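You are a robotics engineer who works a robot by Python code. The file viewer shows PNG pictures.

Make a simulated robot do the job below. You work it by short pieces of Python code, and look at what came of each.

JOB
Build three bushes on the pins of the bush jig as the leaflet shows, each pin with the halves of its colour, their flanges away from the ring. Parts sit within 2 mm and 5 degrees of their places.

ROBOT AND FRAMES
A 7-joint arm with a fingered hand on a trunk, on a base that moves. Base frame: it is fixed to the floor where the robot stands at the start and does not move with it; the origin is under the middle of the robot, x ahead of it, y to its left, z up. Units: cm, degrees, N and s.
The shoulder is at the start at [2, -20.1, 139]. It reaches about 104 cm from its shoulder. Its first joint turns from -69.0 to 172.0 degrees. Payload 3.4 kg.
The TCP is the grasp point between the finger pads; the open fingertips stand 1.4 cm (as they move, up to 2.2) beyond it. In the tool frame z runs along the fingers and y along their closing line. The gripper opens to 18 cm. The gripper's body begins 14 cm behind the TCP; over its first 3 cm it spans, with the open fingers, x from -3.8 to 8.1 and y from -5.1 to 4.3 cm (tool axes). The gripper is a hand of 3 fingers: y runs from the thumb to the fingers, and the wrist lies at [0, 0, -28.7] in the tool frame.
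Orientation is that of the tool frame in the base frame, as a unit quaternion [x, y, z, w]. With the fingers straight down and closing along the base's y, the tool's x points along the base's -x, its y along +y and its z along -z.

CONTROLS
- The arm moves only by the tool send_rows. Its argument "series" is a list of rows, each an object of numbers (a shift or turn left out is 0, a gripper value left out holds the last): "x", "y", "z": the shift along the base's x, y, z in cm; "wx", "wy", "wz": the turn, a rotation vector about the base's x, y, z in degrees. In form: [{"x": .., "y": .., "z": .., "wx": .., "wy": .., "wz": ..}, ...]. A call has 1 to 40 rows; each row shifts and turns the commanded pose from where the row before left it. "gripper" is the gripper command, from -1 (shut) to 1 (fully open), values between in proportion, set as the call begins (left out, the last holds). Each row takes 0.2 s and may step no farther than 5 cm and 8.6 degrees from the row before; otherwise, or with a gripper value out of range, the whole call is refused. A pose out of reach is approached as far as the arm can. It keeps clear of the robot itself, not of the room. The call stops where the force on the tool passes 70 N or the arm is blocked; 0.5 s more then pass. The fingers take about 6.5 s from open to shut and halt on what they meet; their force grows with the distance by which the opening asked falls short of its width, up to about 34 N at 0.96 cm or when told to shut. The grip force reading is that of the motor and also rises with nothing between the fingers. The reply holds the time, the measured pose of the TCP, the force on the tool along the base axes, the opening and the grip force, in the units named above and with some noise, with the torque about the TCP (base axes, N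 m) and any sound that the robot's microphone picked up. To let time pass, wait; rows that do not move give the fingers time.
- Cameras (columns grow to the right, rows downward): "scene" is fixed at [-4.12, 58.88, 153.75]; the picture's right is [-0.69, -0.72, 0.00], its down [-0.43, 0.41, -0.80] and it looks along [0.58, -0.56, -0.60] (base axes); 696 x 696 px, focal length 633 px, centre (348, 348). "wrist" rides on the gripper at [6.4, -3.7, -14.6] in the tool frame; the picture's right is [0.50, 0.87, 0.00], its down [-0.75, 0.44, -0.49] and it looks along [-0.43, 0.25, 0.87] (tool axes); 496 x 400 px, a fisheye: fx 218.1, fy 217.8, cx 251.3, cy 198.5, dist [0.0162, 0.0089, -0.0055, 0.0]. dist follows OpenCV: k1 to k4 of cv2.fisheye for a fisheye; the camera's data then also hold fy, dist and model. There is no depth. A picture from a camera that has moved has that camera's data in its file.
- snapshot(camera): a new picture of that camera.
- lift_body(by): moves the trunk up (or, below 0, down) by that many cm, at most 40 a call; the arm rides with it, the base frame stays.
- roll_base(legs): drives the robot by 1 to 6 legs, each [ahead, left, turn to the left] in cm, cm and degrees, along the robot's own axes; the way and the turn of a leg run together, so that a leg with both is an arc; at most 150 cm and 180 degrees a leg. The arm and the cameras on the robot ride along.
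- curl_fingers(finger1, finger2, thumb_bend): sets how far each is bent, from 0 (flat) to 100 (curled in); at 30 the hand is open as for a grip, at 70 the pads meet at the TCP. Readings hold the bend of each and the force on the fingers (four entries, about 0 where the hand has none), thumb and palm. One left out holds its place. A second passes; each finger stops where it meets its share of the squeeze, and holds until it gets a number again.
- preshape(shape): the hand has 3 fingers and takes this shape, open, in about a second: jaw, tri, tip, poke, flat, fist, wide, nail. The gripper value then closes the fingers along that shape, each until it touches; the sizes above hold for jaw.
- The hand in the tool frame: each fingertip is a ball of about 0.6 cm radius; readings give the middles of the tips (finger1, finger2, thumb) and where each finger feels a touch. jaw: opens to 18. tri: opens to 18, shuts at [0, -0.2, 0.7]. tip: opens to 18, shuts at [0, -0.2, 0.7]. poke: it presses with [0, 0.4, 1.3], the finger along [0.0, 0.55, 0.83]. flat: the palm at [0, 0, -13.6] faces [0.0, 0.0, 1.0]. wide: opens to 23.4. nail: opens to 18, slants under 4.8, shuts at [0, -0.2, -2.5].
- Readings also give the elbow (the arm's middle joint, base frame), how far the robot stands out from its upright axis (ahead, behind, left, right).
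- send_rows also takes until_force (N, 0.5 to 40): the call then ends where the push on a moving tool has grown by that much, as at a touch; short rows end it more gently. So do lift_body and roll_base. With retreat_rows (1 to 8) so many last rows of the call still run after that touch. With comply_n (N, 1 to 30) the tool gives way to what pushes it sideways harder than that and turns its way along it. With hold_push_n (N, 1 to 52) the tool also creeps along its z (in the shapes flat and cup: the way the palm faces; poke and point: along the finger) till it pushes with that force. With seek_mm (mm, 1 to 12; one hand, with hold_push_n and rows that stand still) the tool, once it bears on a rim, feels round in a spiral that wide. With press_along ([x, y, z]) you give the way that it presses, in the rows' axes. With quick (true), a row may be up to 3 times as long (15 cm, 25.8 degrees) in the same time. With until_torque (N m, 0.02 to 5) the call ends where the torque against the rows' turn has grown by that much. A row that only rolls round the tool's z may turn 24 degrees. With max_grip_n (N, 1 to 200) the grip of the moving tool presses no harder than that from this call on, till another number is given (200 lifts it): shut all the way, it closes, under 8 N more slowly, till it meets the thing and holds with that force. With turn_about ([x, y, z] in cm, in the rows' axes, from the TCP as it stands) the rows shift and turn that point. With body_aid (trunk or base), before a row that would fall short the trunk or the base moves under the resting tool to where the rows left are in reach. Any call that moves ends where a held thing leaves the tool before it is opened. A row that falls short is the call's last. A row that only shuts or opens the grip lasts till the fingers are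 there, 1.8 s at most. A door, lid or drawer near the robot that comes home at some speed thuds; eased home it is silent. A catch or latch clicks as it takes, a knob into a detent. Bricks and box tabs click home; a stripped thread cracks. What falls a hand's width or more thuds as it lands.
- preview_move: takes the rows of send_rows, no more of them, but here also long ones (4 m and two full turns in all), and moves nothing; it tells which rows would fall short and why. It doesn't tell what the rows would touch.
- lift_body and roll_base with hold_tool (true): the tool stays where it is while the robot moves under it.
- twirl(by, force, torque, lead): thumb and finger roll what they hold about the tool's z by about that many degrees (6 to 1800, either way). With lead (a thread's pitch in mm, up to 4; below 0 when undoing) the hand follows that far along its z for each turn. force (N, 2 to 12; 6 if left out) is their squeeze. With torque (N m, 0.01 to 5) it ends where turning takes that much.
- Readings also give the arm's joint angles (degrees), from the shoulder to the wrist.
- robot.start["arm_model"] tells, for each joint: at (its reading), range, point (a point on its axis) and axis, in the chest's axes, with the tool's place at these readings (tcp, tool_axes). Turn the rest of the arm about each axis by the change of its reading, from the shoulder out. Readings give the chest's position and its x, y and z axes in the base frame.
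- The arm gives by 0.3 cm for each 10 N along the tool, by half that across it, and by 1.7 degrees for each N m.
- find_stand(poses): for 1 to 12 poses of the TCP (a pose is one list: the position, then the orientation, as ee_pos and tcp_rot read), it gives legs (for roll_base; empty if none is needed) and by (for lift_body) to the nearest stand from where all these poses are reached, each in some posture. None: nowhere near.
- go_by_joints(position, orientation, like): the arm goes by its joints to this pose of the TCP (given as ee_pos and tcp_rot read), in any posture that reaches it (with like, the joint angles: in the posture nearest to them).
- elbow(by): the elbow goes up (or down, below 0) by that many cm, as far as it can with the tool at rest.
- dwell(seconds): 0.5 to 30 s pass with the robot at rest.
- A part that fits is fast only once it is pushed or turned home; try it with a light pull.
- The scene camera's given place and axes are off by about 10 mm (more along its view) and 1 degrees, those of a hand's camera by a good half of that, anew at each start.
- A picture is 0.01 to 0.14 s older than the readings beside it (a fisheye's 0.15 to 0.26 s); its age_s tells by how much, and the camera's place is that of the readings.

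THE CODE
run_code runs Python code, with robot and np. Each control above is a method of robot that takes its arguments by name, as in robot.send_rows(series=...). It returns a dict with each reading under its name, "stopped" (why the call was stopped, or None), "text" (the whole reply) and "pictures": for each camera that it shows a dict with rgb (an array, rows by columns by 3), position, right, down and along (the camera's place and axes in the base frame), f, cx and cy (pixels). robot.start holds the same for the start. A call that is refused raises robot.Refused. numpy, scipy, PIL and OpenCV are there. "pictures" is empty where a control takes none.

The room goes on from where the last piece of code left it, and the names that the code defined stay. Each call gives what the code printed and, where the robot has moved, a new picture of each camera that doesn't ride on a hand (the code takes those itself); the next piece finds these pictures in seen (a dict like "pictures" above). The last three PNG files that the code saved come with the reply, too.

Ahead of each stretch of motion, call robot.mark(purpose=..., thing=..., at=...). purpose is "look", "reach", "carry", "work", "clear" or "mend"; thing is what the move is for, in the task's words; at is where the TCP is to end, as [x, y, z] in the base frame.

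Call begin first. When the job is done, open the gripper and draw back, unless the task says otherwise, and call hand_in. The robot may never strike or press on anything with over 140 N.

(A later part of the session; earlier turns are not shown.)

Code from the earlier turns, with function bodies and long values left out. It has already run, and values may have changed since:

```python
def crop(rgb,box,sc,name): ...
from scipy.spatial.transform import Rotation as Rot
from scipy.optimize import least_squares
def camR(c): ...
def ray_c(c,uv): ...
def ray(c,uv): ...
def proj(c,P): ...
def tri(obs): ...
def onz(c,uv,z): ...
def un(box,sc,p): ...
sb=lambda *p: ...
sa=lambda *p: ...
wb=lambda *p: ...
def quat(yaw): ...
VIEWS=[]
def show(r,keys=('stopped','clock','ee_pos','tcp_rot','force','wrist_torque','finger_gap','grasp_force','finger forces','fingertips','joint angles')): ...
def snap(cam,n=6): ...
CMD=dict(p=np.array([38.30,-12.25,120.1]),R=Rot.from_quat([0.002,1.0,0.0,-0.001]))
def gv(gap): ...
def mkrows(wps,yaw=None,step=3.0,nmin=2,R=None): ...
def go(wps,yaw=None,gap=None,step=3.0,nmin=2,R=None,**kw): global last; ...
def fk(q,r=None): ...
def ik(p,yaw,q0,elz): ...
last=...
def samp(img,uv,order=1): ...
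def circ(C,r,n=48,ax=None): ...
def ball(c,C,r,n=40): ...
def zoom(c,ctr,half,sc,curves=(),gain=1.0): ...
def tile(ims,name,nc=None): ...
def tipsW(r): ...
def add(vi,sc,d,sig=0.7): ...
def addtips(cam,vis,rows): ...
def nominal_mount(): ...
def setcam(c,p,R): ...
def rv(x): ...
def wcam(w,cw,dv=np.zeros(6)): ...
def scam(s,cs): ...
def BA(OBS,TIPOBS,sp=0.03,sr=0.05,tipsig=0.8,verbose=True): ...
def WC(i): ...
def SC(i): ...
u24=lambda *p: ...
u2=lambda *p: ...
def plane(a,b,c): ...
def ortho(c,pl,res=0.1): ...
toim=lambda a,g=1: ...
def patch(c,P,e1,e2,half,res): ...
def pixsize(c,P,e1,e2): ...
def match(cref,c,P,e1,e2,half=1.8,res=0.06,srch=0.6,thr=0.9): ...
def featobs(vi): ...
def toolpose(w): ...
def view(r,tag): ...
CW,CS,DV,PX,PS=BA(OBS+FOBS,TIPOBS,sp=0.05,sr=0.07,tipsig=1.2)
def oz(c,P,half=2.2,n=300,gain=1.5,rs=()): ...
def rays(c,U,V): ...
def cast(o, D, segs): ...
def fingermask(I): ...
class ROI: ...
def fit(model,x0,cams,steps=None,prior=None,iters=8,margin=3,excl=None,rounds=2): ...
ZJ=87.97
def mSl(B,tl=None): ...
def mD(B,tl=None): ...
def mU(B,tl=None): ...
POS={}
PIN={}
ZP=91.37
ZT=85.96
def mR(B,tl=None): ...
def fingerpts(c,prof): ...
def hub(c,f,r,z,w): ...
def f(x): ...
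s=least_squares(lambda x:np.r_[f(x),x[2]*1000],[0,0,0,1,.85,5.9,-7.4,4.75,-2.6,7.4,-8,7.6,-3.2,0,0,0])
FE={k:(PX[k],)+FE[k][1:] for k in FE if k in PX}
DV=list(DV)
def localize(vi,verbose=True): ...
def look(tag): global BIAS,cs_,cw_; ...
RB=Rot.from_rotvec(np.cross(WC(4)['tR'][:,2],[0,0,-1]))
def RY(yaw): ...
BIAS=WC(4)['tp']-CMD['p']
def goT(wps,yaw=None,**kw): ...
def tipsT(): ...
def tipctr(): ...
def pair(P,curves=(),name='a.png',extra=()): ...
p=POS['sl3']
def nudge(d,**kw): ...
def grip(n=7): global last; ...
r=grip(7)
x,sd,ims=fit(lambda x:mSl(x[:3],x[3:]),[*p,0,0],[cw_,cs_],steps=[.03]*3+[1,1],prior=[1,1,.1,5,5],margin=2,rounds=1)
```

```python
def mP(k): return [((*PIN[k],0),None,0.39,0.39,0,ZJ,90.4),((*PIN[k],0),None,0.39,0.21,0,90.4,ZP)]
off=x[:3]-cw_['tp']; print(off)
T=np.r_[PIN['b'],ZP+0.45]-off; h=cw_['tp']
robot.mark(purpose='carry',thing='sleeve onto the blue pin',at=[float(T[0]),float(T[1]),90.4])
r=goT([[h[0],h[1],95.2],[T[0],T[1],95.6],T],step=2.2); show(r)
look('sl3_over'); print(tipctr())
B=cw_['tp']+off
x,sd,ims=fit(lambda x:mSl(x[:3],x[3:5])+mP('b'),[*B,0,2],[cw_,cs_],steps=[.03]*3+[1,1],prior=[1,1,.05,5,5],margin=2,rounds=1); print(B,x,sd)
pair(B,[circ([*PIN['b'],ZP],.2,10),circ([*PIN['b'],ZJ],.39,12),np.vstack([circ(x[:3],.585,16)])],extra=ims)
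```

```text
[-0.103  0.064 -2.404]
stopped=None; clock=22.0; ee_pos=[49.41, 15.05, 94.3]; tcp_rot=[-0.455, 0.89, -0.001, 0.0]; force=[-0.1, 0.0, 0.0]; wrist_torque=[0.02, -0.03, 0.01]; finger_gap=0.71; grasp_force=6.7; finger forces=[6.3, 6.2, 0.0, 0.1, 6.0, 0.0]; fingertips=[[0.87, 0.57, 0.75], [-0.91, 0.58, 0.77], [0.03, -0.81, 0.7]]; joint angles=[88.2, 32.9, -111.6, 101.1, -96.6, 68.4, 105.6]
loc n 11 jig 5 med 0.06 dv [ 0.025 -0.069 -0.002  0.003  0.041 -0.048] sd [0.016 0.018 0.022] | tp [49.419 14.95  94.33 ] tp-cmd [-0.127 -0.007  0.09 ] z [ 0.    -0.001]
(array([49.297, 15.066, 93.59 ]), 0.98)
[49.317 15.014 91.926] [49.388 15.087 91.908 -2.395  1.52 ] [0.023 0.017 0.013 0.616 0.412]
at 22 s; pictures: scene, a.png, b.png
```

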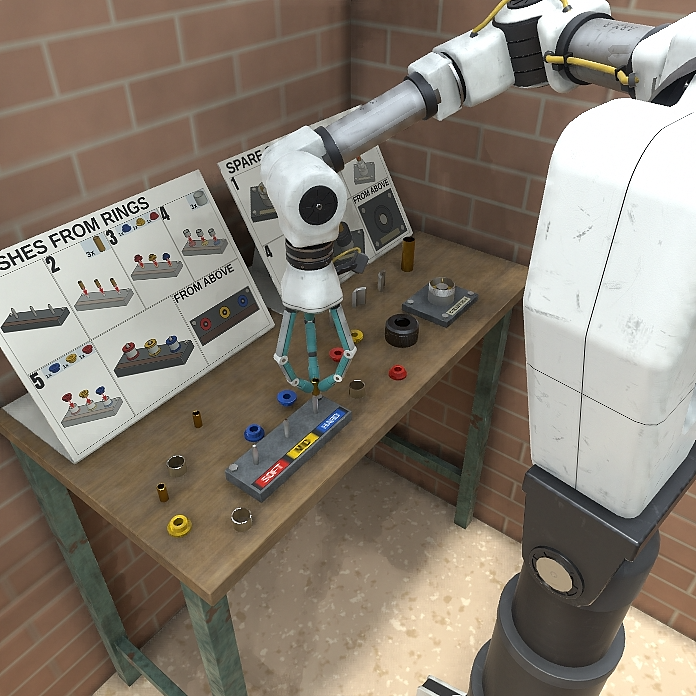

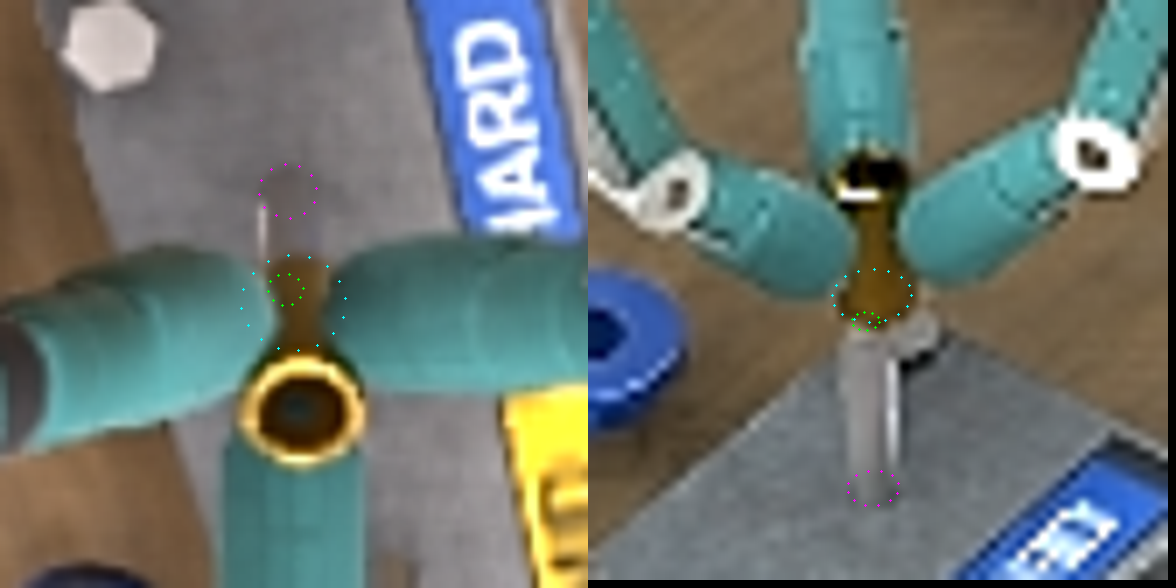

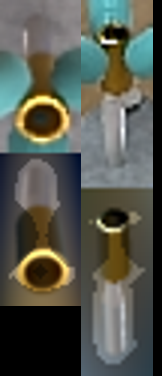

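```python
def rowsgo(ds,**kw):
    global last
    r=robot.send_rows(series=[dict(x=float(d[0]),y=float(d[1]),z=float(d[2])) for d in ds],**kw); last=r
    tgt=CMD['p']+np.sum(ds,axis=0)
    if r['stopped']:
        print('STOPPED',r['stopped'],'target',tgt); CMD['p']=np.r_[tgt[:2],r['ee_pos'][2]-BIAS[2]]
    else: CMD['p']=tgt
    return r
def insert(dxy,dz,first=0.2,step=0.4,uf=5,**kw):
    n=int(np.ceil((dz-first-0.15)/step))
    return rowsgo([[dxy[0],dxy[1],-first]]+[[0,0,-(dz-first-0.15)/n]]*n+[[0,0,-0.15]],until_force=uf,**kw)
r=insert([0.15,0.06],3.9); show(r)
look('sl3_in'); print(tipctr()); B=cw_['tp']+off
x,sd,ims=fit(lambda x:mSl(x[:3])+mP('b'),B,[cw_,cs_],margin=2,rounds=1); print(B,x,sd)
pair(cw_['tp'],[circ([*PIN['b'],ZP],.2,10),circ([*PIN['b'],ZJ],.585,12),circ([*PIN['b'],ZJ+2.5],.585,16)])
```

```text
stopped=None; clock=24.7; ee_pos=[49.78, 15.14, 90.38]; tcp_rot=[-0.455, 0.89, -0.002, 0.0]; force=[-0.4, -0.1, 0.7]; wrist_torque=[-0.02, 0.02, 0.01]; finger_gap=0.72; grasp_force=7.0; finger forces=[6.8, 6.3, 0.1, 0.0, 6.3, 0.1]; fingertips=[[0.87, 0.57, 0.75], [-0.91, 0.58, 0.77], [0.03, -0.81, 0.7]]; joint angles=[84.5, 31.4, -112.5, 97.7, -99.1, 65.9, 105.0]
loc n 9 jig 4 med 0.08 dv [-0.06  -0.058 -0.068  0.066  0.077 -0.021] sd [0.02  0.022 0.025] | tp [49.633 15.042 90.358] tp-cmd [-0.063  0.025  0.019] z [ 0.    -0.001]
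(array([49.511, 15.158, 89.618]), 0.98)
[49.531 15.106 87.954] [49.499 15.144 87.903] [0.01  0.01  0.016]
at 25 s; pictures: scene, a.png
```

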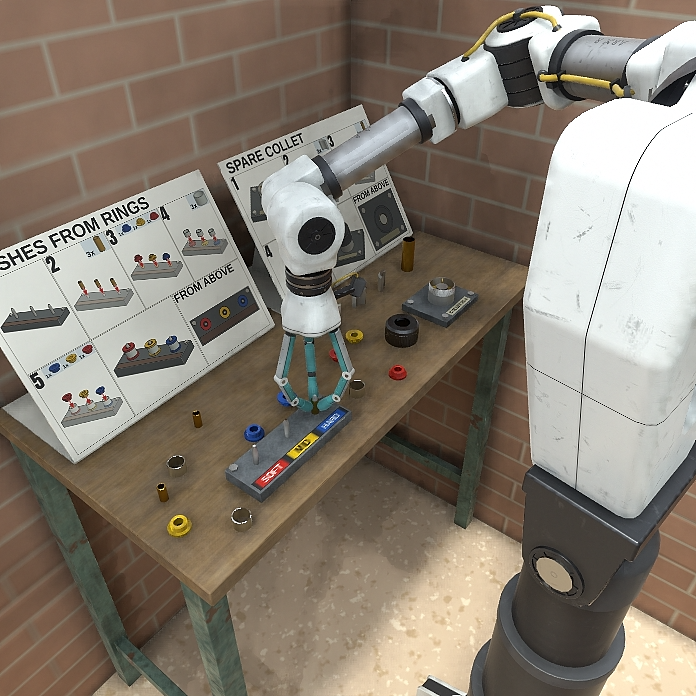

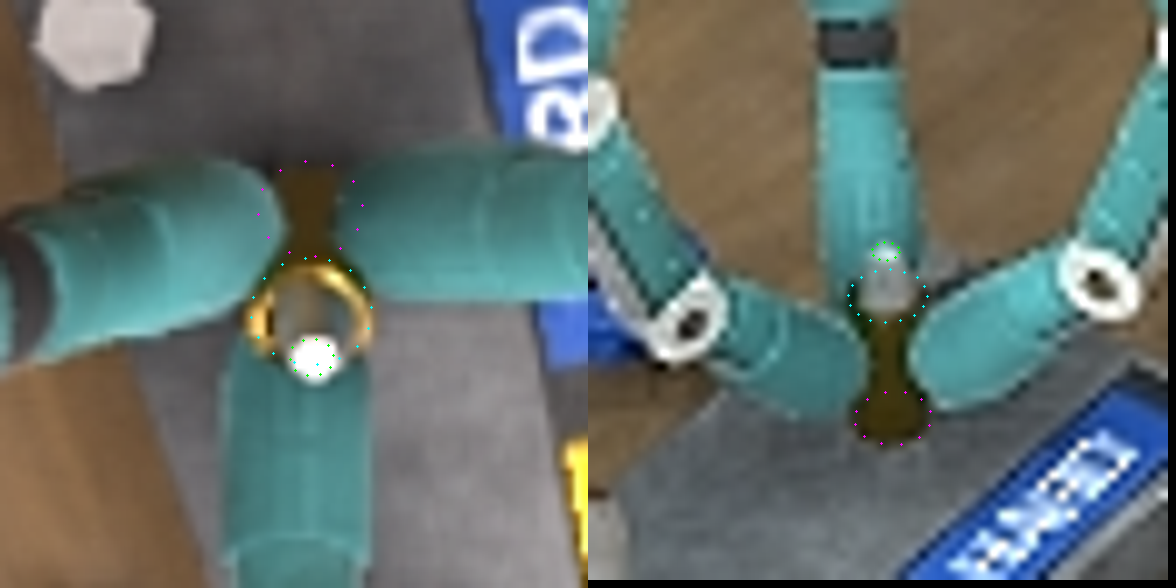

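```python
def release(gap,thing):
    global last
    robot.mark(purpose='clear',thing=thing,at=[float(a) for a in CMD['p']+BIAS])
    last=robot.send_rows(series=[{}],gripper=gv(gap)); show(last,('stopped','finger_gap','force','finger forces','fingertips')); return last
def here(): return CMD['p']+BIAS
def mk(purpose,thing,T): robot.mark(purpose=purpose,thing=thing,at=[round(float(a),1) for a in T])
release(2.4,'sleeve on the blue pin')
GO=np.array([-0.12,0.115,0])
p=POS['sl2']; T=np.r_[p[:2],88.4]-GO; h=here(); mk('reach','second sleeve',T)
r=goT([[h[0],h[1],94.8],[T[0],T[1],93.5],T-[0.1,0.1,-0.05]],step=2.5); show(r)
look('at_sl2'); print(tipctr())
x,sd,ims=fit(mSl,p,[cw_,cs_],margin=2,rounds=1); print(x,sd,'corr',np.r_[x[:2],88.4]-GO-cw_['tp'])
pair(cw_['tp'])
```

```text
stopped=None; finger_gap=2.35; force=[-0.6, -0.4, 0.4]; finger forces=[0.1, 0.0, 0.1, 0.1, 0.0, 0.1]; fingertips=[[1.62, 0.89, 0.81], [-1.42, 0.84, 0.7], [-0.04, -1.85, 0.7]]
stopped=None; clock=29.7; ee_pos=[61.46, 28.5, 88.49]; tcp_rot=[-0.455, 0.891, -0.003, 0.002]; force=[-0.5, 0.2, -0.2]; wrist_torque=[-0.02, -0.01, 0.0]; finger_gap=2.35; grasp_force=0.1; finger forces=[0.0, 0.1, 0.0, 0.1, 0.0, 0.1]; fingertips=[[1.62, 0.89, 0.81], [-1.42, 0.84, 0.7], [-0.04, -1.85, 0.7]]; joint angles=[79.0, 7.6, -107.4, 60.6, -91.3, 68.2, 90.8]
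loc n 7 jig 2 med 0.03 dv [-0.038 -0.027 -0.036  0.03   0.001 -0.062] sd [0.013 0.008 0.008] | tp [61.462 28.389 88.48 ] tp-cmd [0.039 0.076 0.049] z [ 0.006 -0.003]
(array([61.456, 28.252, 87.744]), 1.79)
[61.362 28.584 85.971] [0.004 0.008 0.013] corr [ 0.02  0.08 -0.08]
at 30 s; pictures: scene, a.png
```

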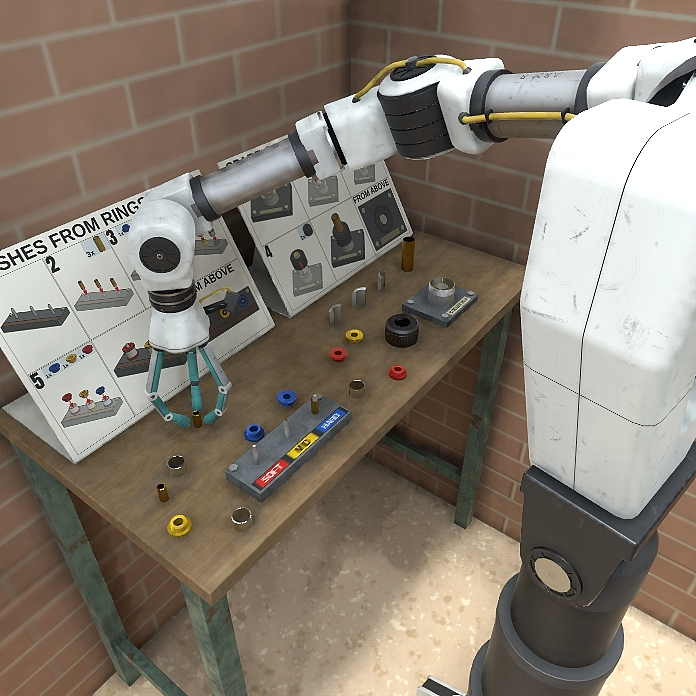

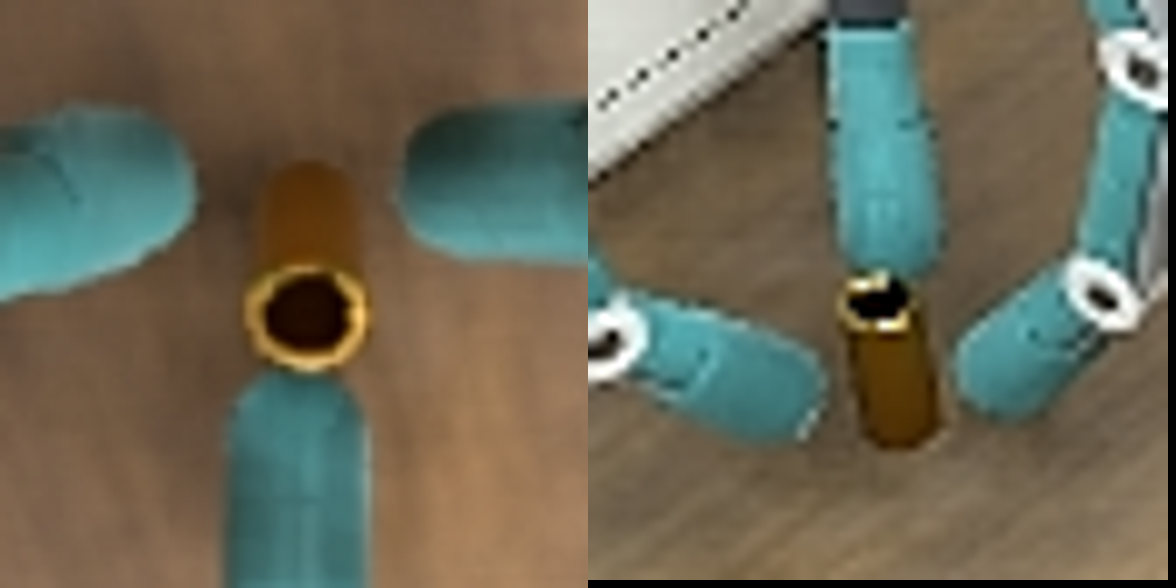

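```python
def grip(n=7,d=None):
    global last
    rows=[{}]
    if d is not None: rows=[dict(x=float(d[0]),y=float(d[1]),z=float(d[2])),{},{},{}]; CMD['p']=CMD['p']+np.array(d)
    last=robot.send_rows(series=rows,gripper=-1,max_grip_n=n); return last
def heldfit(m,B,extra=[],zs=0.1,t0=(0,0)):
    x,sd,ims=fit(lambda x:m(x[:3],x[3:5])+extra,[*B,*t0],[cw_,cs_],steps=[.03]*3+[1,1],prior=[1,1,zs,5,5],margin=2,rounds=1); print('held',x,sd); return x,ims
p=x[:3].copy()
r=grip(7,[-0.02,0.13,-0.05]); show(r)
look('grip_sl2'); print(tipctr())
x,ims=heldfit(mSl,p)
pair(cw_['tp'])
```

```text
stopped=None; clock=30.9; ee_pos=[61.64, 28.56, 88.55]; tcp_rot=[-0.455, 0.891, -0.003, 0.002]; force=[0.2, 0.1, -0.7]; wrist_torque=[0.01, -0.02, 0.0]; finger_gap=0.84; grasp_force=6.9; finger forces=[6.8, 6.7, 0.1, 0.1, 6.6, 0.0]; fingertips=[[0.82, 0.5, 0.81], [-0.98, 0.53, 0.7], [0.03, -0.82, 0.68]]; joint angles=[78.9, 7.3, -107.4, 60.3, -91.3, 68.2, 90.8]
loc n 7 jig 2 med 0.04 dv [-0.043  0.013 -0.09   0.035 -0.027 -0.058] sd [0.013 0.008 0.008] | tp [61.512 28.557 88.395] tp-cmd [0.11  0.113 0.014] z [ 0.007 -0.003]
(array([61.45 , 28.71 , 87.665]), 0.97)
held [61.31  28.507 86.046  5.007  5.934] [0.043 0.037 0.017 1.106 0.843]
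at 31 s; pictures: scene, a.png
```

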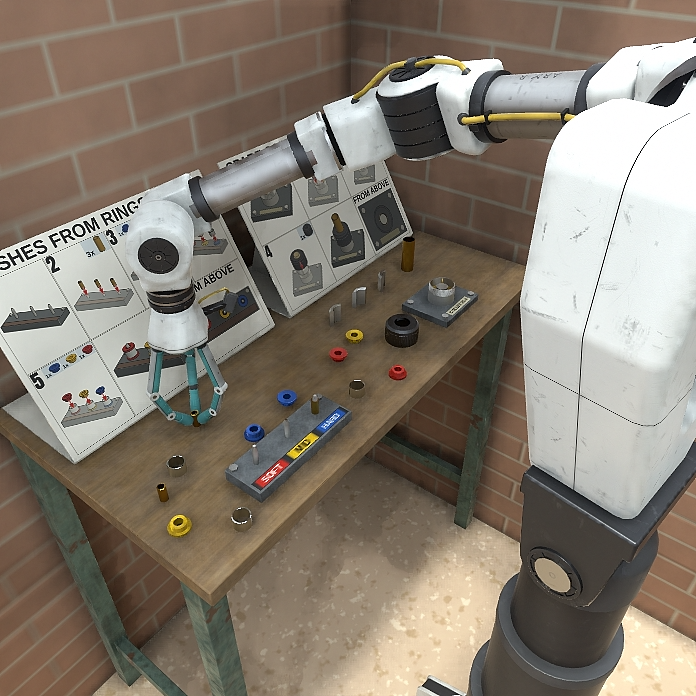

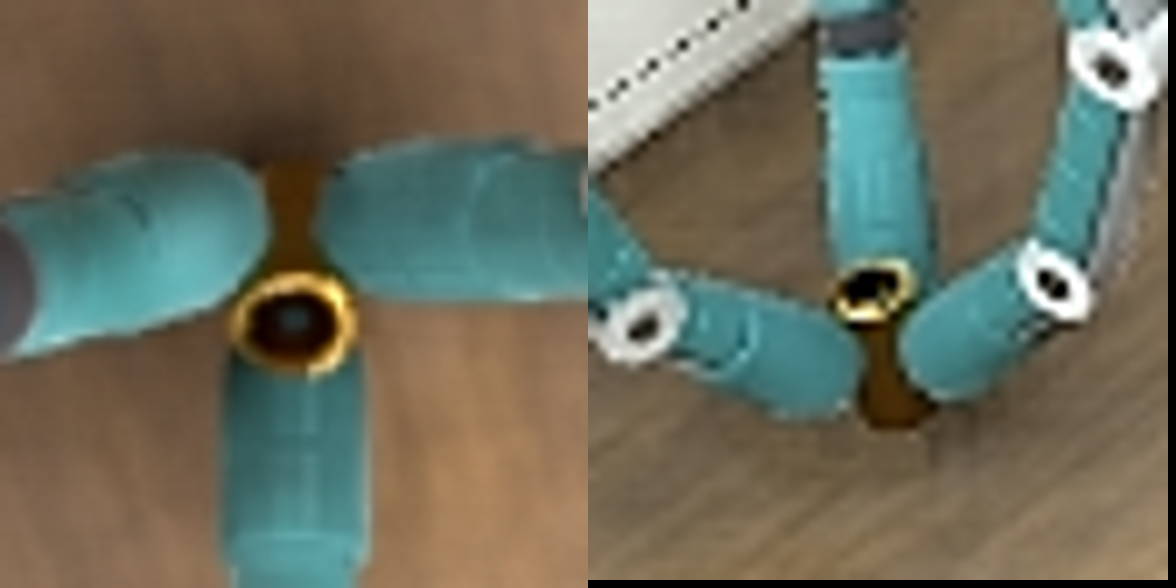

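```python
tl=np.array([3.7,5.0]); Rc=Rot.from_rotvec(np.radians([tl[1],-tl[0],0]))
off=Rc.apply(np.array([61.34,28.55,86.03])-cw_['tp']); print(off)
T=np.r_[PIN['y'],ZP+0.45]-off; h=here(); mk('carry','sleeve onto the yellow pin',[T[0],T[1],90.4])
r=go([np.array(w)-BIAS for w in ([h[0],h[1],95.2],[T[0],T[1],95.6],T+[0.2,0.1,-0.05])],R=Rc*CMD['R'],step=2.2); show(r)
look('sl2_over'); print(tipctr())
B=cw_['tp']+off; print(B)
x,ims=heldfit(mSl,B,mP('y'),0.05)
pair(B,[circ([*PIN['y'],ZP],.2,10),circ([*PIN['y'],ZJ],.39,12),np.vstack([circ(x[:3],.585,16)])],extra=ims)
```

```text
[-0.019  0.2   -2.363]
stopped=None; clock=34.5; ee_pos=[48.64, 21.44, 94.23]; tcp_rot=[-0.453, 0.89, 0.023, 0.05]; force=[0.5, -0.6, 0.1]; wrist_torque=[-0.01, -0.02, 0.02]; finger_gap=0.84; grasp_force=6.5; finger forces=[6.5, 6.7, 0.0, 0.0, 6.5, 0.0]; fingertips=[[0.82, 0.5, 0.81], [-0.98, 0.53, 0.7], [0.03, -0.82, 0.68]]; joint angles=[86.9, 28.2, -109.8, 103.3, -101.3, 64.5, 114.1]
loc n 9 jig 4 med 0.1 dv [-0.097 -0.077 -0.028 -0.021  0.126  0.034] sd [0.013 0.012 0.03 ] | tp [48.552 21.405 94.14 ] tp-cmd [-0.078  0.098  0.021] z [0.066 0.086]
(array([48.541, 21.621, 93.419]), 0.97)
[48.533 21.605 91.777]
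held [48.616 21.606 91.831 -1.255 -1.101] [0.026 0.022 0.013 0.694 0.584]
at 35 s; pictures: scene, a.png, b.png
```

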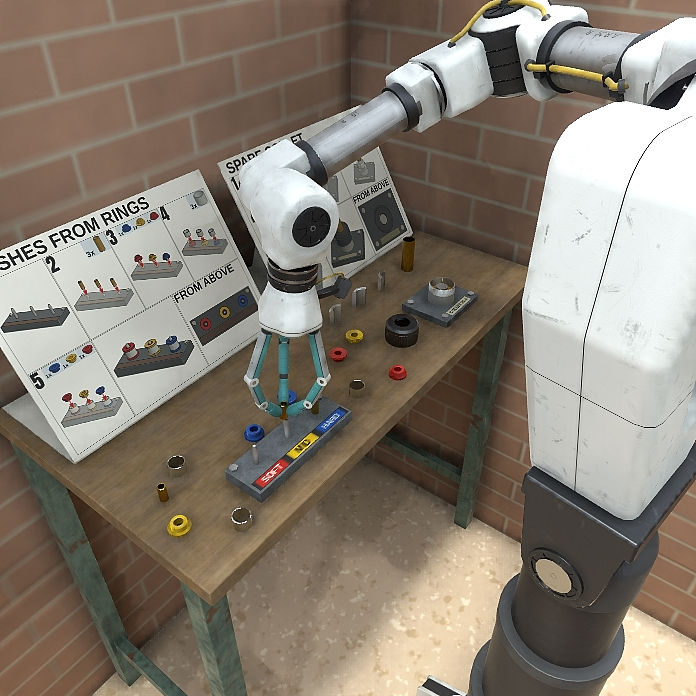

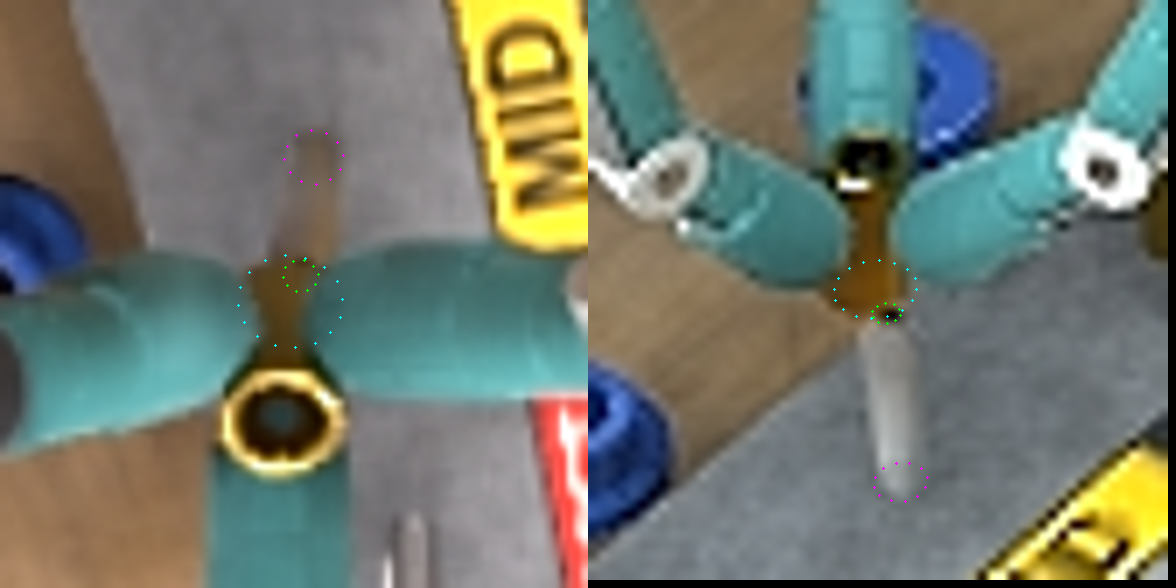

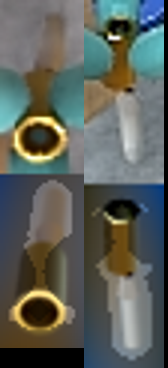

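```python
r=insert([-0.09,-0.13],3.8); show(r)
look('sl2_in'); print(tipctr()); B=cw_['tp']+off
x,sd,ims=fit(lambda x:mSl(x[:3])+mP('y'),B,[cw_,cs_],margin=2,rounds=1); print(B,x,sd)
def pinmarks(k): return [circ([*PIN[k],ZP],.2,10),circ([*PIN[k],ZJ],.585,12),circ([*PIN[k],ZJ+2.5],.585,16)]
pair(cw_['tp'],pinmarks('y'))
```

```text
stopped=None; clock=37.1; ee_pos=[48.57, 21.17, 90.63]; tcp_rot=[-0.453, 0.89, 0.023, 0.051]; force=[-1.0, 1.1, 0.0]; wrist_torque=[0.01, 0.01, 0.0]; finger_gap=0.86; grasp_force=4.7; finger forces=[5.3, 5.3, 0.1, 0.0, 3.9, 0.0]; fingertips=[[0.82, 0.5, 0.81], [-1.04, 0.55, 0.68], [0.03, -0.82, 0.68]]; joint angles=[83.7, 27.3, -111.6, 100.9, -104.3, 61.6, 114.1]
loc n 9 jig 5 med 0.07 dv [-0.105  0.085 -0.06   0.053  0.073  0.064] sd [0.006 0.009 0.02 ] | tp [48.465 21.266 90.506] tp-cmd [-0.074  0.09   0.187] z [0.069 0.088]
(array([48.461, 21.521, 89.794]), 0.99)
[48.446 21.466 88.143] [48.463 21.47  88.151] [0.012 0.016 0.021]
at 37 s; pictures: scene, a.png
```

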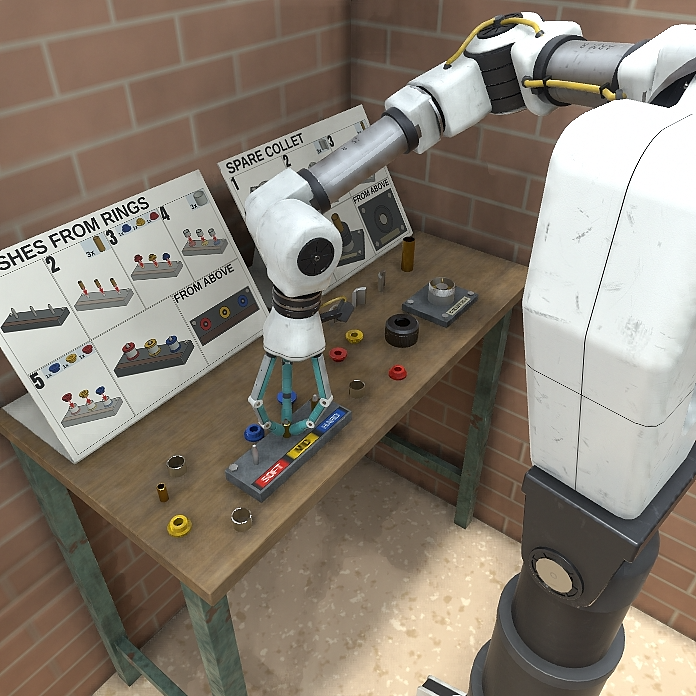

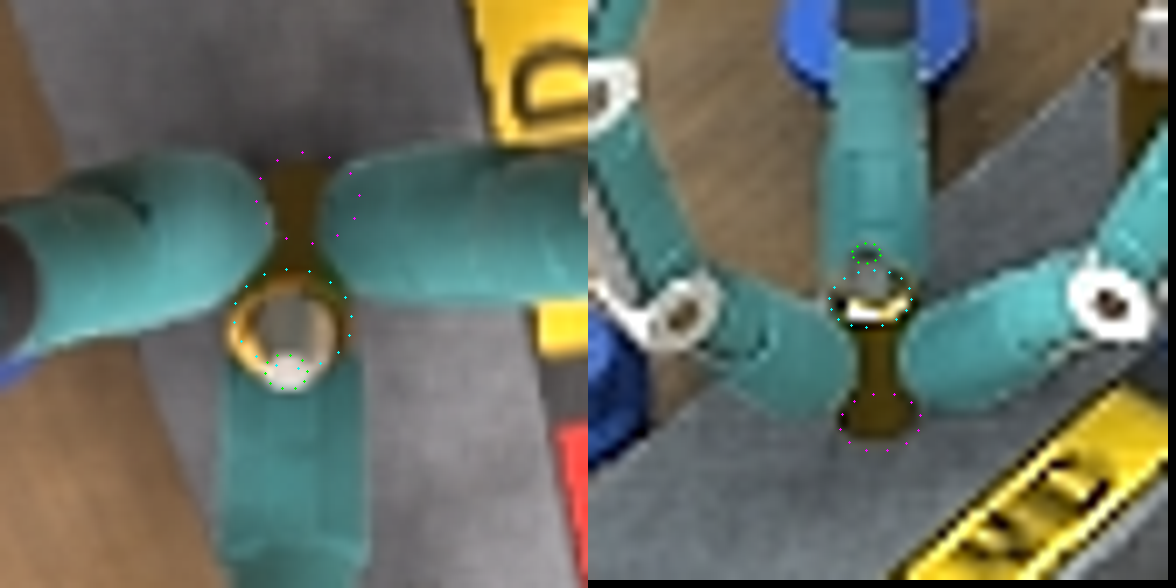

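```python
release(2.4,'sleeve on the yellow pin')
GO=np.array([-0.095,0.135,0])
p=POS['sl1']; T=np.r_[p[:2],88.45]-GO; h=here(); mk('reach','third sleeve',T)
B2=np.array([0.03,0.15,0.03])
r=goT([[h[0],h[1],95.0],[T[0],T[1],94.5],T+BIAS-B2],yaw=54,step=2.5); show(r)
look('at_sl1'); print(tipctr())
x,sd,ims=fit(mSl,p,[cw_,cs_],margin=2,rounds=1); print(x,sd,'corr',np.r_[x[:2],88.45]-GO-cw_['tp'])
x1,sd,ims=fit(mSl,[*p[:2],ZT],[cw_],prior=[1,1,.001],margin=2,rounds=1); print(x1)
for k in 'by':
    print(k,fit(lambda x:mSl(x[:3])+mP(k),[*PIN[k],ZJ],[cw_,cs_],margin=2,rounds=1)[:2])
pair(cw_['tp']); crop(cw_['rgb'],(0,0,496,400),2,'b.png')
```

```text
stopped=None; finger_gap=2.43; force=[-0.5, 0.5, -0.7]; finger forces=[0.0, 0.0, 0.1, 0.0, 0.0, 0.1]; fingertips=[[1.51, 0.9, 0.71], [-1.57, 0.85, 0.66], [-0.01, -1.74, 0.72]]
stopped=None; clock=42.0; ee_pos=[52.77, 39.67, 88.51]; tcp_rot=[-0.454, 0.891, -0.002, 0.0]; force=[0.8, 0.3, -0.7]; wrist_torque=[0.0, 0.02, 0.01]; finger_gap=2.45; grasp_force=0.1; finger forces=[0.0, 0.0, 0.0, 0.1, 0.1, 0.0]; fingertips=[[1.62, 0.91, 0.65], [-1.57, 0.85, 0.66], [-0.01, -1.74, 0.72]]; joint angles=[77.7, -3.8, -107.4, 63.8, -94.6, 70.1, 106.1]
loc n 3 jig 1 med 0.1 dv [-0.085  0.062  0.039 -0.011 -0.042 -0.011] sd [0.02  0.012 0.021] | tp [52.66  39.702 88.567] tp-cmd [-0.032  0.185  0.147] z [ 0.003 -0.004]
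(array([52.594, 39.699, 87.89 ]), 1.8)
[52.703 39.818 86.025] [0.004 0.008 0.013] corr [ 0.138 -0.019 -0.117]
[52.708 39.853 85.96 ]
b (array([49.596, 15.085, 87.857]), array([0.044, 0.041, 0.053]))
y (array([48.446, 21.554, 88.034]), array([0.039, 0.03 , 0.05 ]))
at 42 s; pictures: scene, a.png, b.png
```

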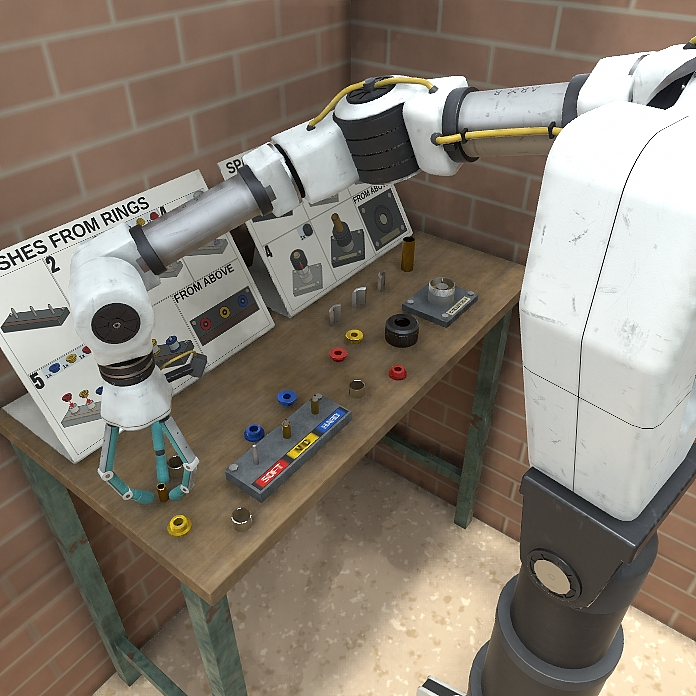

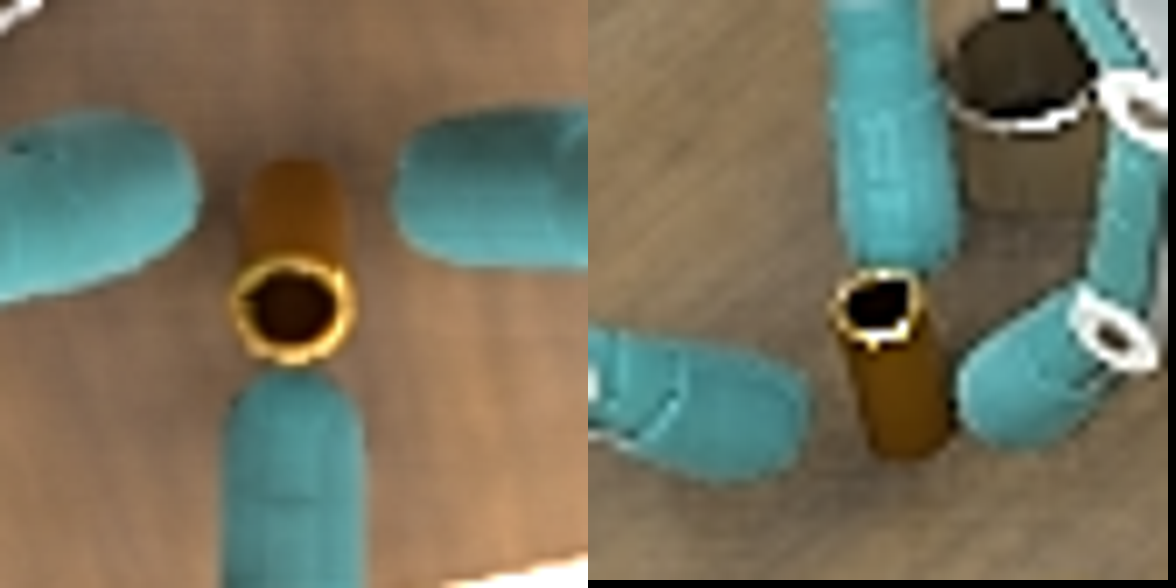

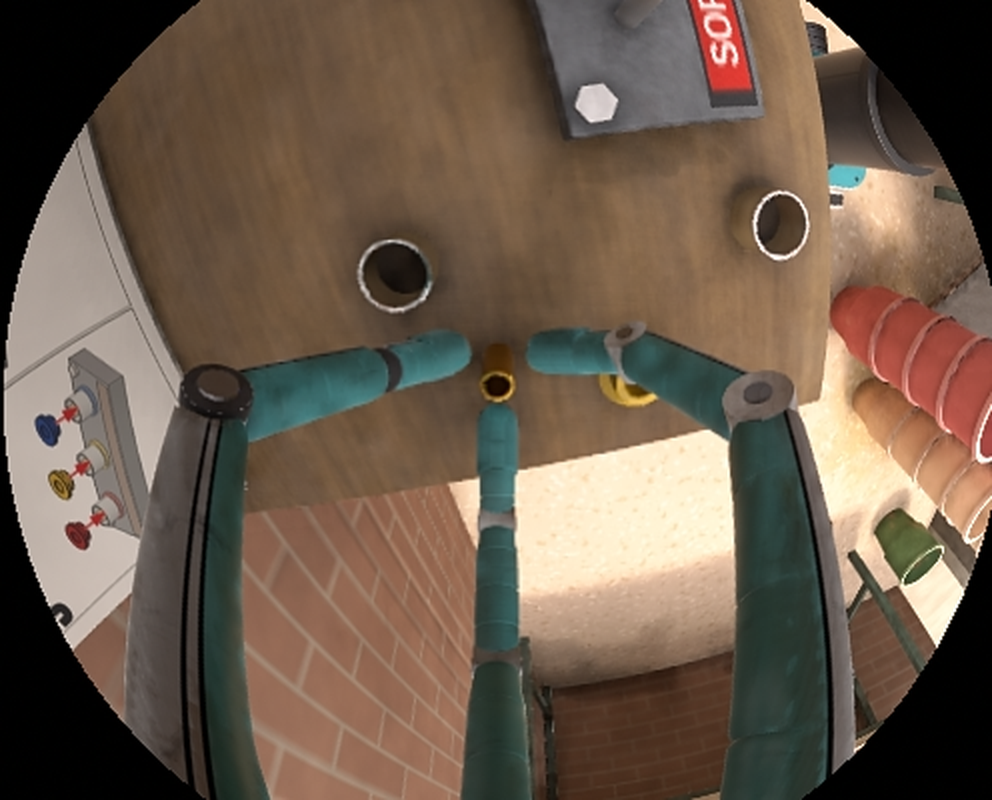

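```python
p=x[:3].copy()
r=grip(7,[0.11,-0.02,-0.08]); show(r)
look('grip_sl1'); print(tipctr())
x,ims=heldfit(mSl,p)
pair(cw_['tp'])
```

```text
stopped=None; clock=43.4; ee_pos=[52.7, 39.5, 88.42]; tcp_rot=[-0.454, 0.891, -0.002, 0.0]; force=[-0.1, -0.5, 0.5]; wrist_torque=[0.0, 0.0, -0.02]; finger_gap=1.03; grasp_force=7.5; finger forces=[5.9, 6.2, 0.0, 0.0, 6.0, 0.0]; fingertips=[[0.81, 0.51, 0.64], [-0.82, 0.54, 0.7], [0.02, -0.97, 0.53]]; joint angles=[77.6, -3.7, -107.4, 63.6, -94.6, 70.0, 105.9]
loc n 3 jig 1 med 0.04 dv [-0.025  0.102 -0.054 -0.03   0.01   0.021] sd [0.018 0.01  0.018] | tp [52.708 39.612 88.316] tp-cmd [-0.095  0.115 -0.024] z [ 0.002 -0.004]
(array([52.718, 39.622, 87.693]), 0.97)
held [52.786 39.735 86.052 -0.161 -0.524] [0.028 0.03  0.016 0.763 0.701]
at 43 s; pictures: scene, a.png
```

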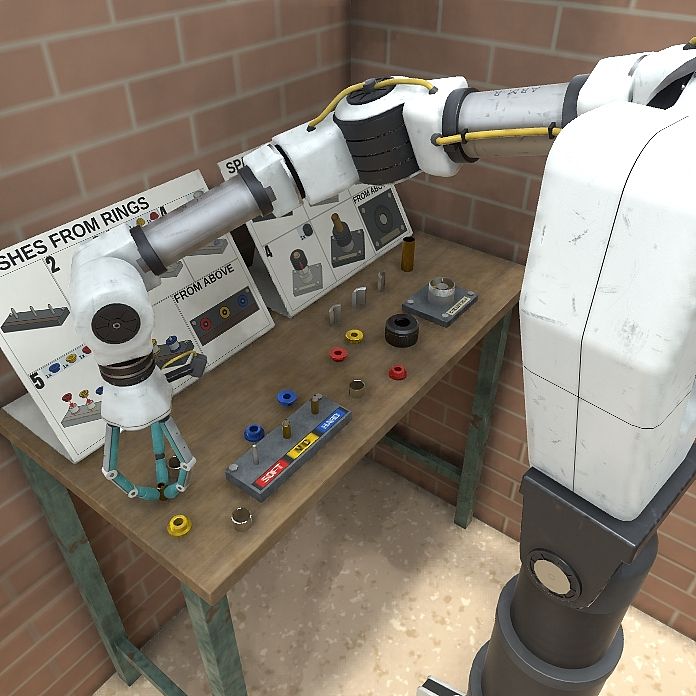

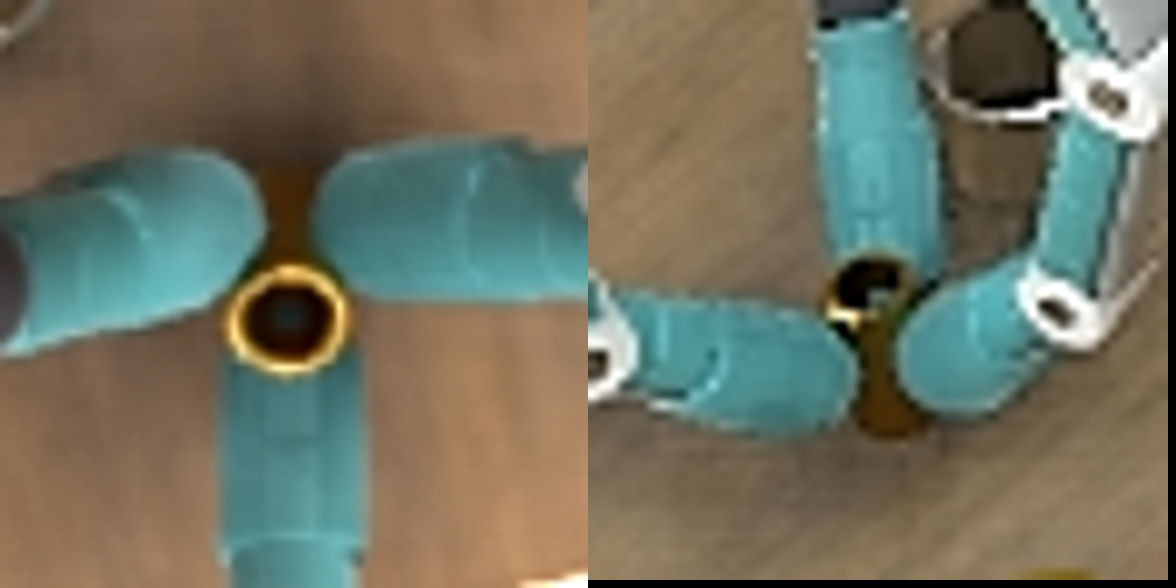

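```python
off=x[:3]-cw_['tp']; print(off)
T=np.r_[PIN['r'],ZP+0.45]-off; h=here(); mk('carry','sleeve onto the red pin',[T[0],T[1],90.3])
B2=np.array([-0.08,0.12,0.04])
r=goT([[h[0],h[1],95.0],[T[0],T[1],95.5],T+BIAS-B2],step=2.2); show(r)
look('sl1_over'); print(tipctr())
B=cw_['tp']+off; print(B)
x,ims=heldfit(mSl,B,mP('r'),0.05)
pair(B,[circ([*PIN['r'],ZP],.2,10),circ([*PIN['r'],ZJ],.39,12),np.vstack([circ(x[:3],.585,16)])],extra=ims); print(PIN['r'])
```

```text
[ 0.078  0.123 -2.264]
stopped=None; clock=46.7; ee_pos=[47.64, 27.62, 94.18]; tcp_rot=[-0.454, 0.891, -0.003, -0.001]; force=[-0.5, 0.2, -0.6]; wrist_torque=[-0.03, -0.01, 0.02]; finger_gap=1.03; grasp_force=7.0; finger forces=[6.1, 6.1, 0.0, 0.0, 6.0, 0.0]; fingertips=[[0.86, 0.42, 0.74], [-0.82, 0.54, 0.7], [0.02, -0.97, 0.53]]; joint angles=[86.0, 15.4, -108.7, 94.0, -95.9, 71.0, 116.1]
loc n 5 jig 3 med 0.08 dv [-0.158  0.022  0.157 -0.003  0.054 -0.073] sd [0.018 0.022 0.041] | tp [47.417 27.689 94.348] tp-cmd [-0.134  0.022  0.303] z [ 0.001 -0.005]
(array([47.426, 27.697, 93.691]), 0.97)
[47.496 27.812 92.083]
held [47.684 27.809 92.02  -4.556  0.73 ] [0.026 0.025 0.015 0.685 0.611]
[47.55 27.91]
at 47 s; pictures: scene, a.png, b.png
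```

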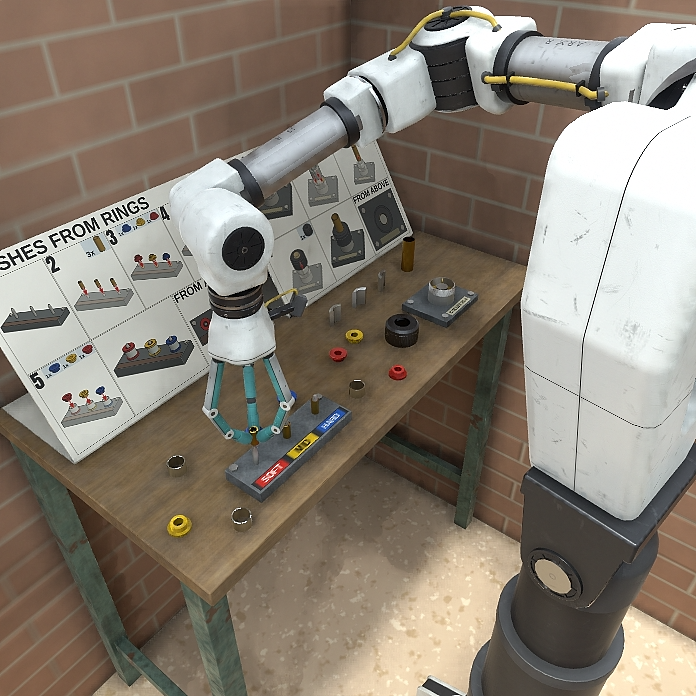

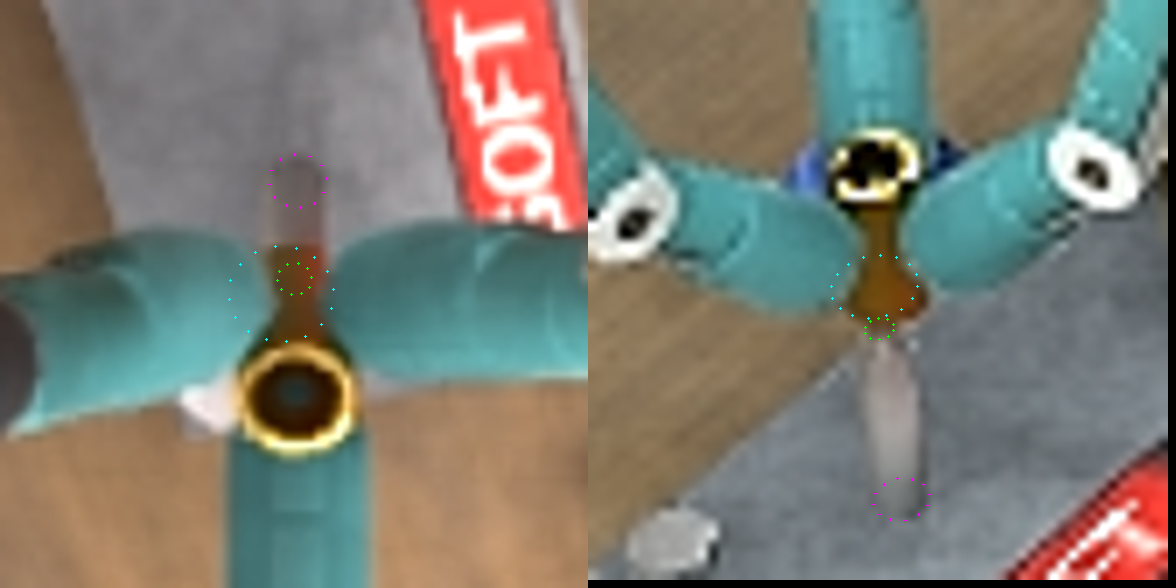

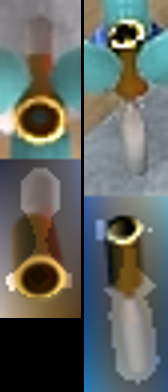

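```python
r=insert([0.05,0.13],4.0); show(r)
look('sl1_in'); print(tipctr()); B=cw_['tp']+off
x,sd,ims=fit(lambda x:mSl(x[:3])+mP('r'),B,[cw_,cs_],margin=2,rounds=1); print(B,x,sd)
pair(cw_['tp'],pinmarks('r'))
```

```text
stopped=None; clock=49.7; ee_pos=[47.54, 27.7, 90.44]; tcp_rot=[-0.454, 0.891, -0.002, 0.0]; force=[-0.3, 0.1, 1.7]; wrist_torque=[-0.02, -0.01, -0.02]; finger_gap=1.0; grasp_force=7.5; finger forces=[6.6, 6.5, 0.1, 0.0, 6.6, 0.1]; fingertips=[[0.86, 0.42, 0.74], [-0.82, 0.54, 0.7], [0.02, -0.97, 0.53]]; joint angles=[82.5, 14.2, -110.2, 90.8, -98.6, 68.5, 115.5]
loc n 3 jig 2 med 0.12 dv [-0.01  -0.002 -0.067 -0.042  0.149 -0.107] sd [0.013 0.013 0.046] | tp [47.551 27.805 90.316] tp-cmd [-0.051  0.008  0.271] z [-0.001 -0.004]
(array([47.559, 27.814, 89.659]), 0.97)
[47.629 27.928 88.051] [47.693 27.947 87.98 ] [0.012 0.012 0.017]
at 50 s; pictures: scene, a.png
```

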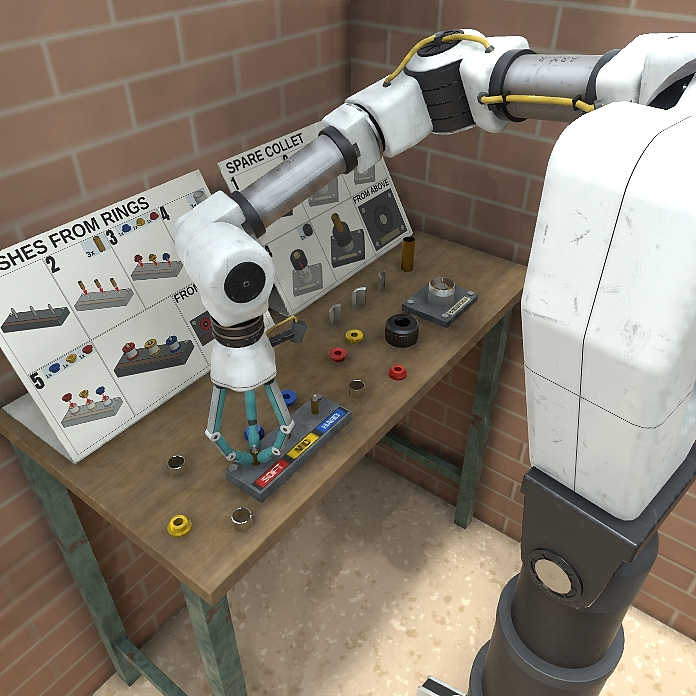

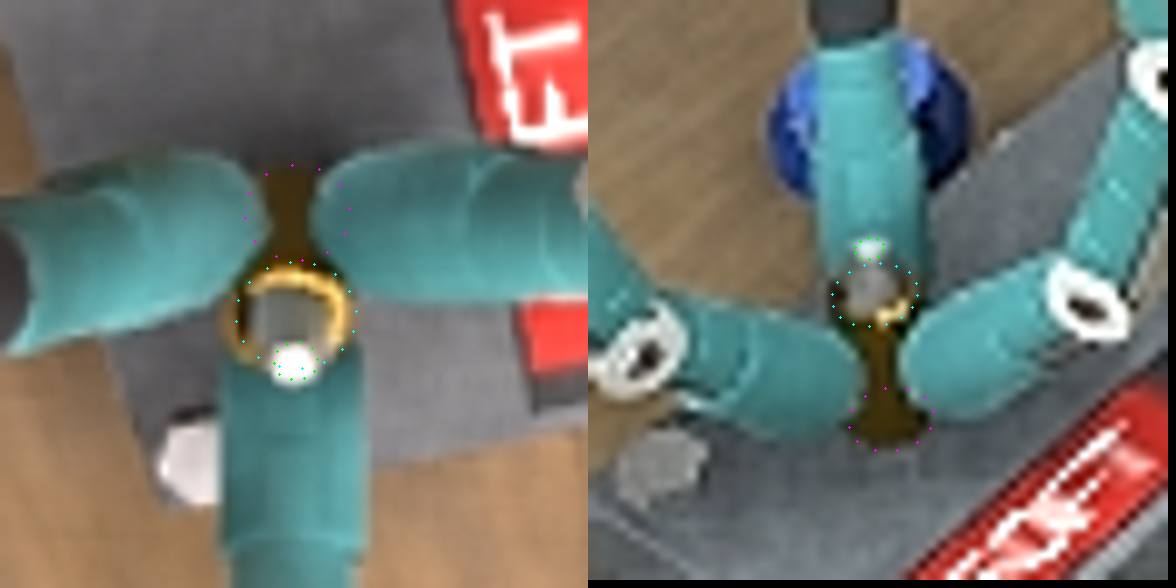

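```python
release(2.4,'sleeve on the red pin')
GO=np.array([-0.03,0.08,0])
p=POS['yD']; T=np.r_[p[:2],87.75]-GO; h=here(); mk('reach','lower yellow half',T)
B2=np.array([-0.09,0.15,0.1])
r=goT([[h[0],h[1],94.8],[T[0],T[1],94.0],T+BIAS-B2],gap=3.5,step=2.5); show(r)
look('at_yD'); print(tipctr())
x,sd,ims=fit(mD,p,[cw_,cs_],margin=2,rounds=1); print(x,sd,'corr',np.r_[x[:2],x[2]+1.68]-GO-cw_['tp'])
pair(cw_['tp'],extra=ims)
```

```text
stopped=None; finger_gap=2.37; force=[0.7, 1.0, -0.4]; finger forces=[0.0, 0.0, 0.0, 0.0, 0.0, 0.0]; fingertips=[[1.62, 0.85, 0.67], [-1.55, 0.92, 0.67], [0.06, -1.79, 0.6]]
stopped=None; clock=53.9; ee_pos=[47.32, 40.53, 87.78]; tcp_rot=[-0.454, 0.891, -0.003, 0.0]; force=[0.7, 0.2, 0.7]; wrist_torque=[0.01, 0.0, 0.02]; finger_gap=3.34; grasp_force=0.1; finger forces=[0.0, 0.0, 0.0, 0.0, 0.1, 0.0]; fingertips=[[2.15, 1.23, 0.72], [-2.04, 1.16, 0.73], [0.0, -2.32, 0.67]]; joint angles=[77.6, -4.4, -109.3, 71.5, -97.0, 69.2, 115.2]
few features 0
(array([47.183, 40.544, 87.098]), 2.38)
[47.341 40.768 85.773] [0.003 0.004 0.008] corr [ 0.097  0.117 -0.352]
at 54 s; pictures: scene, a.png, b.png
```

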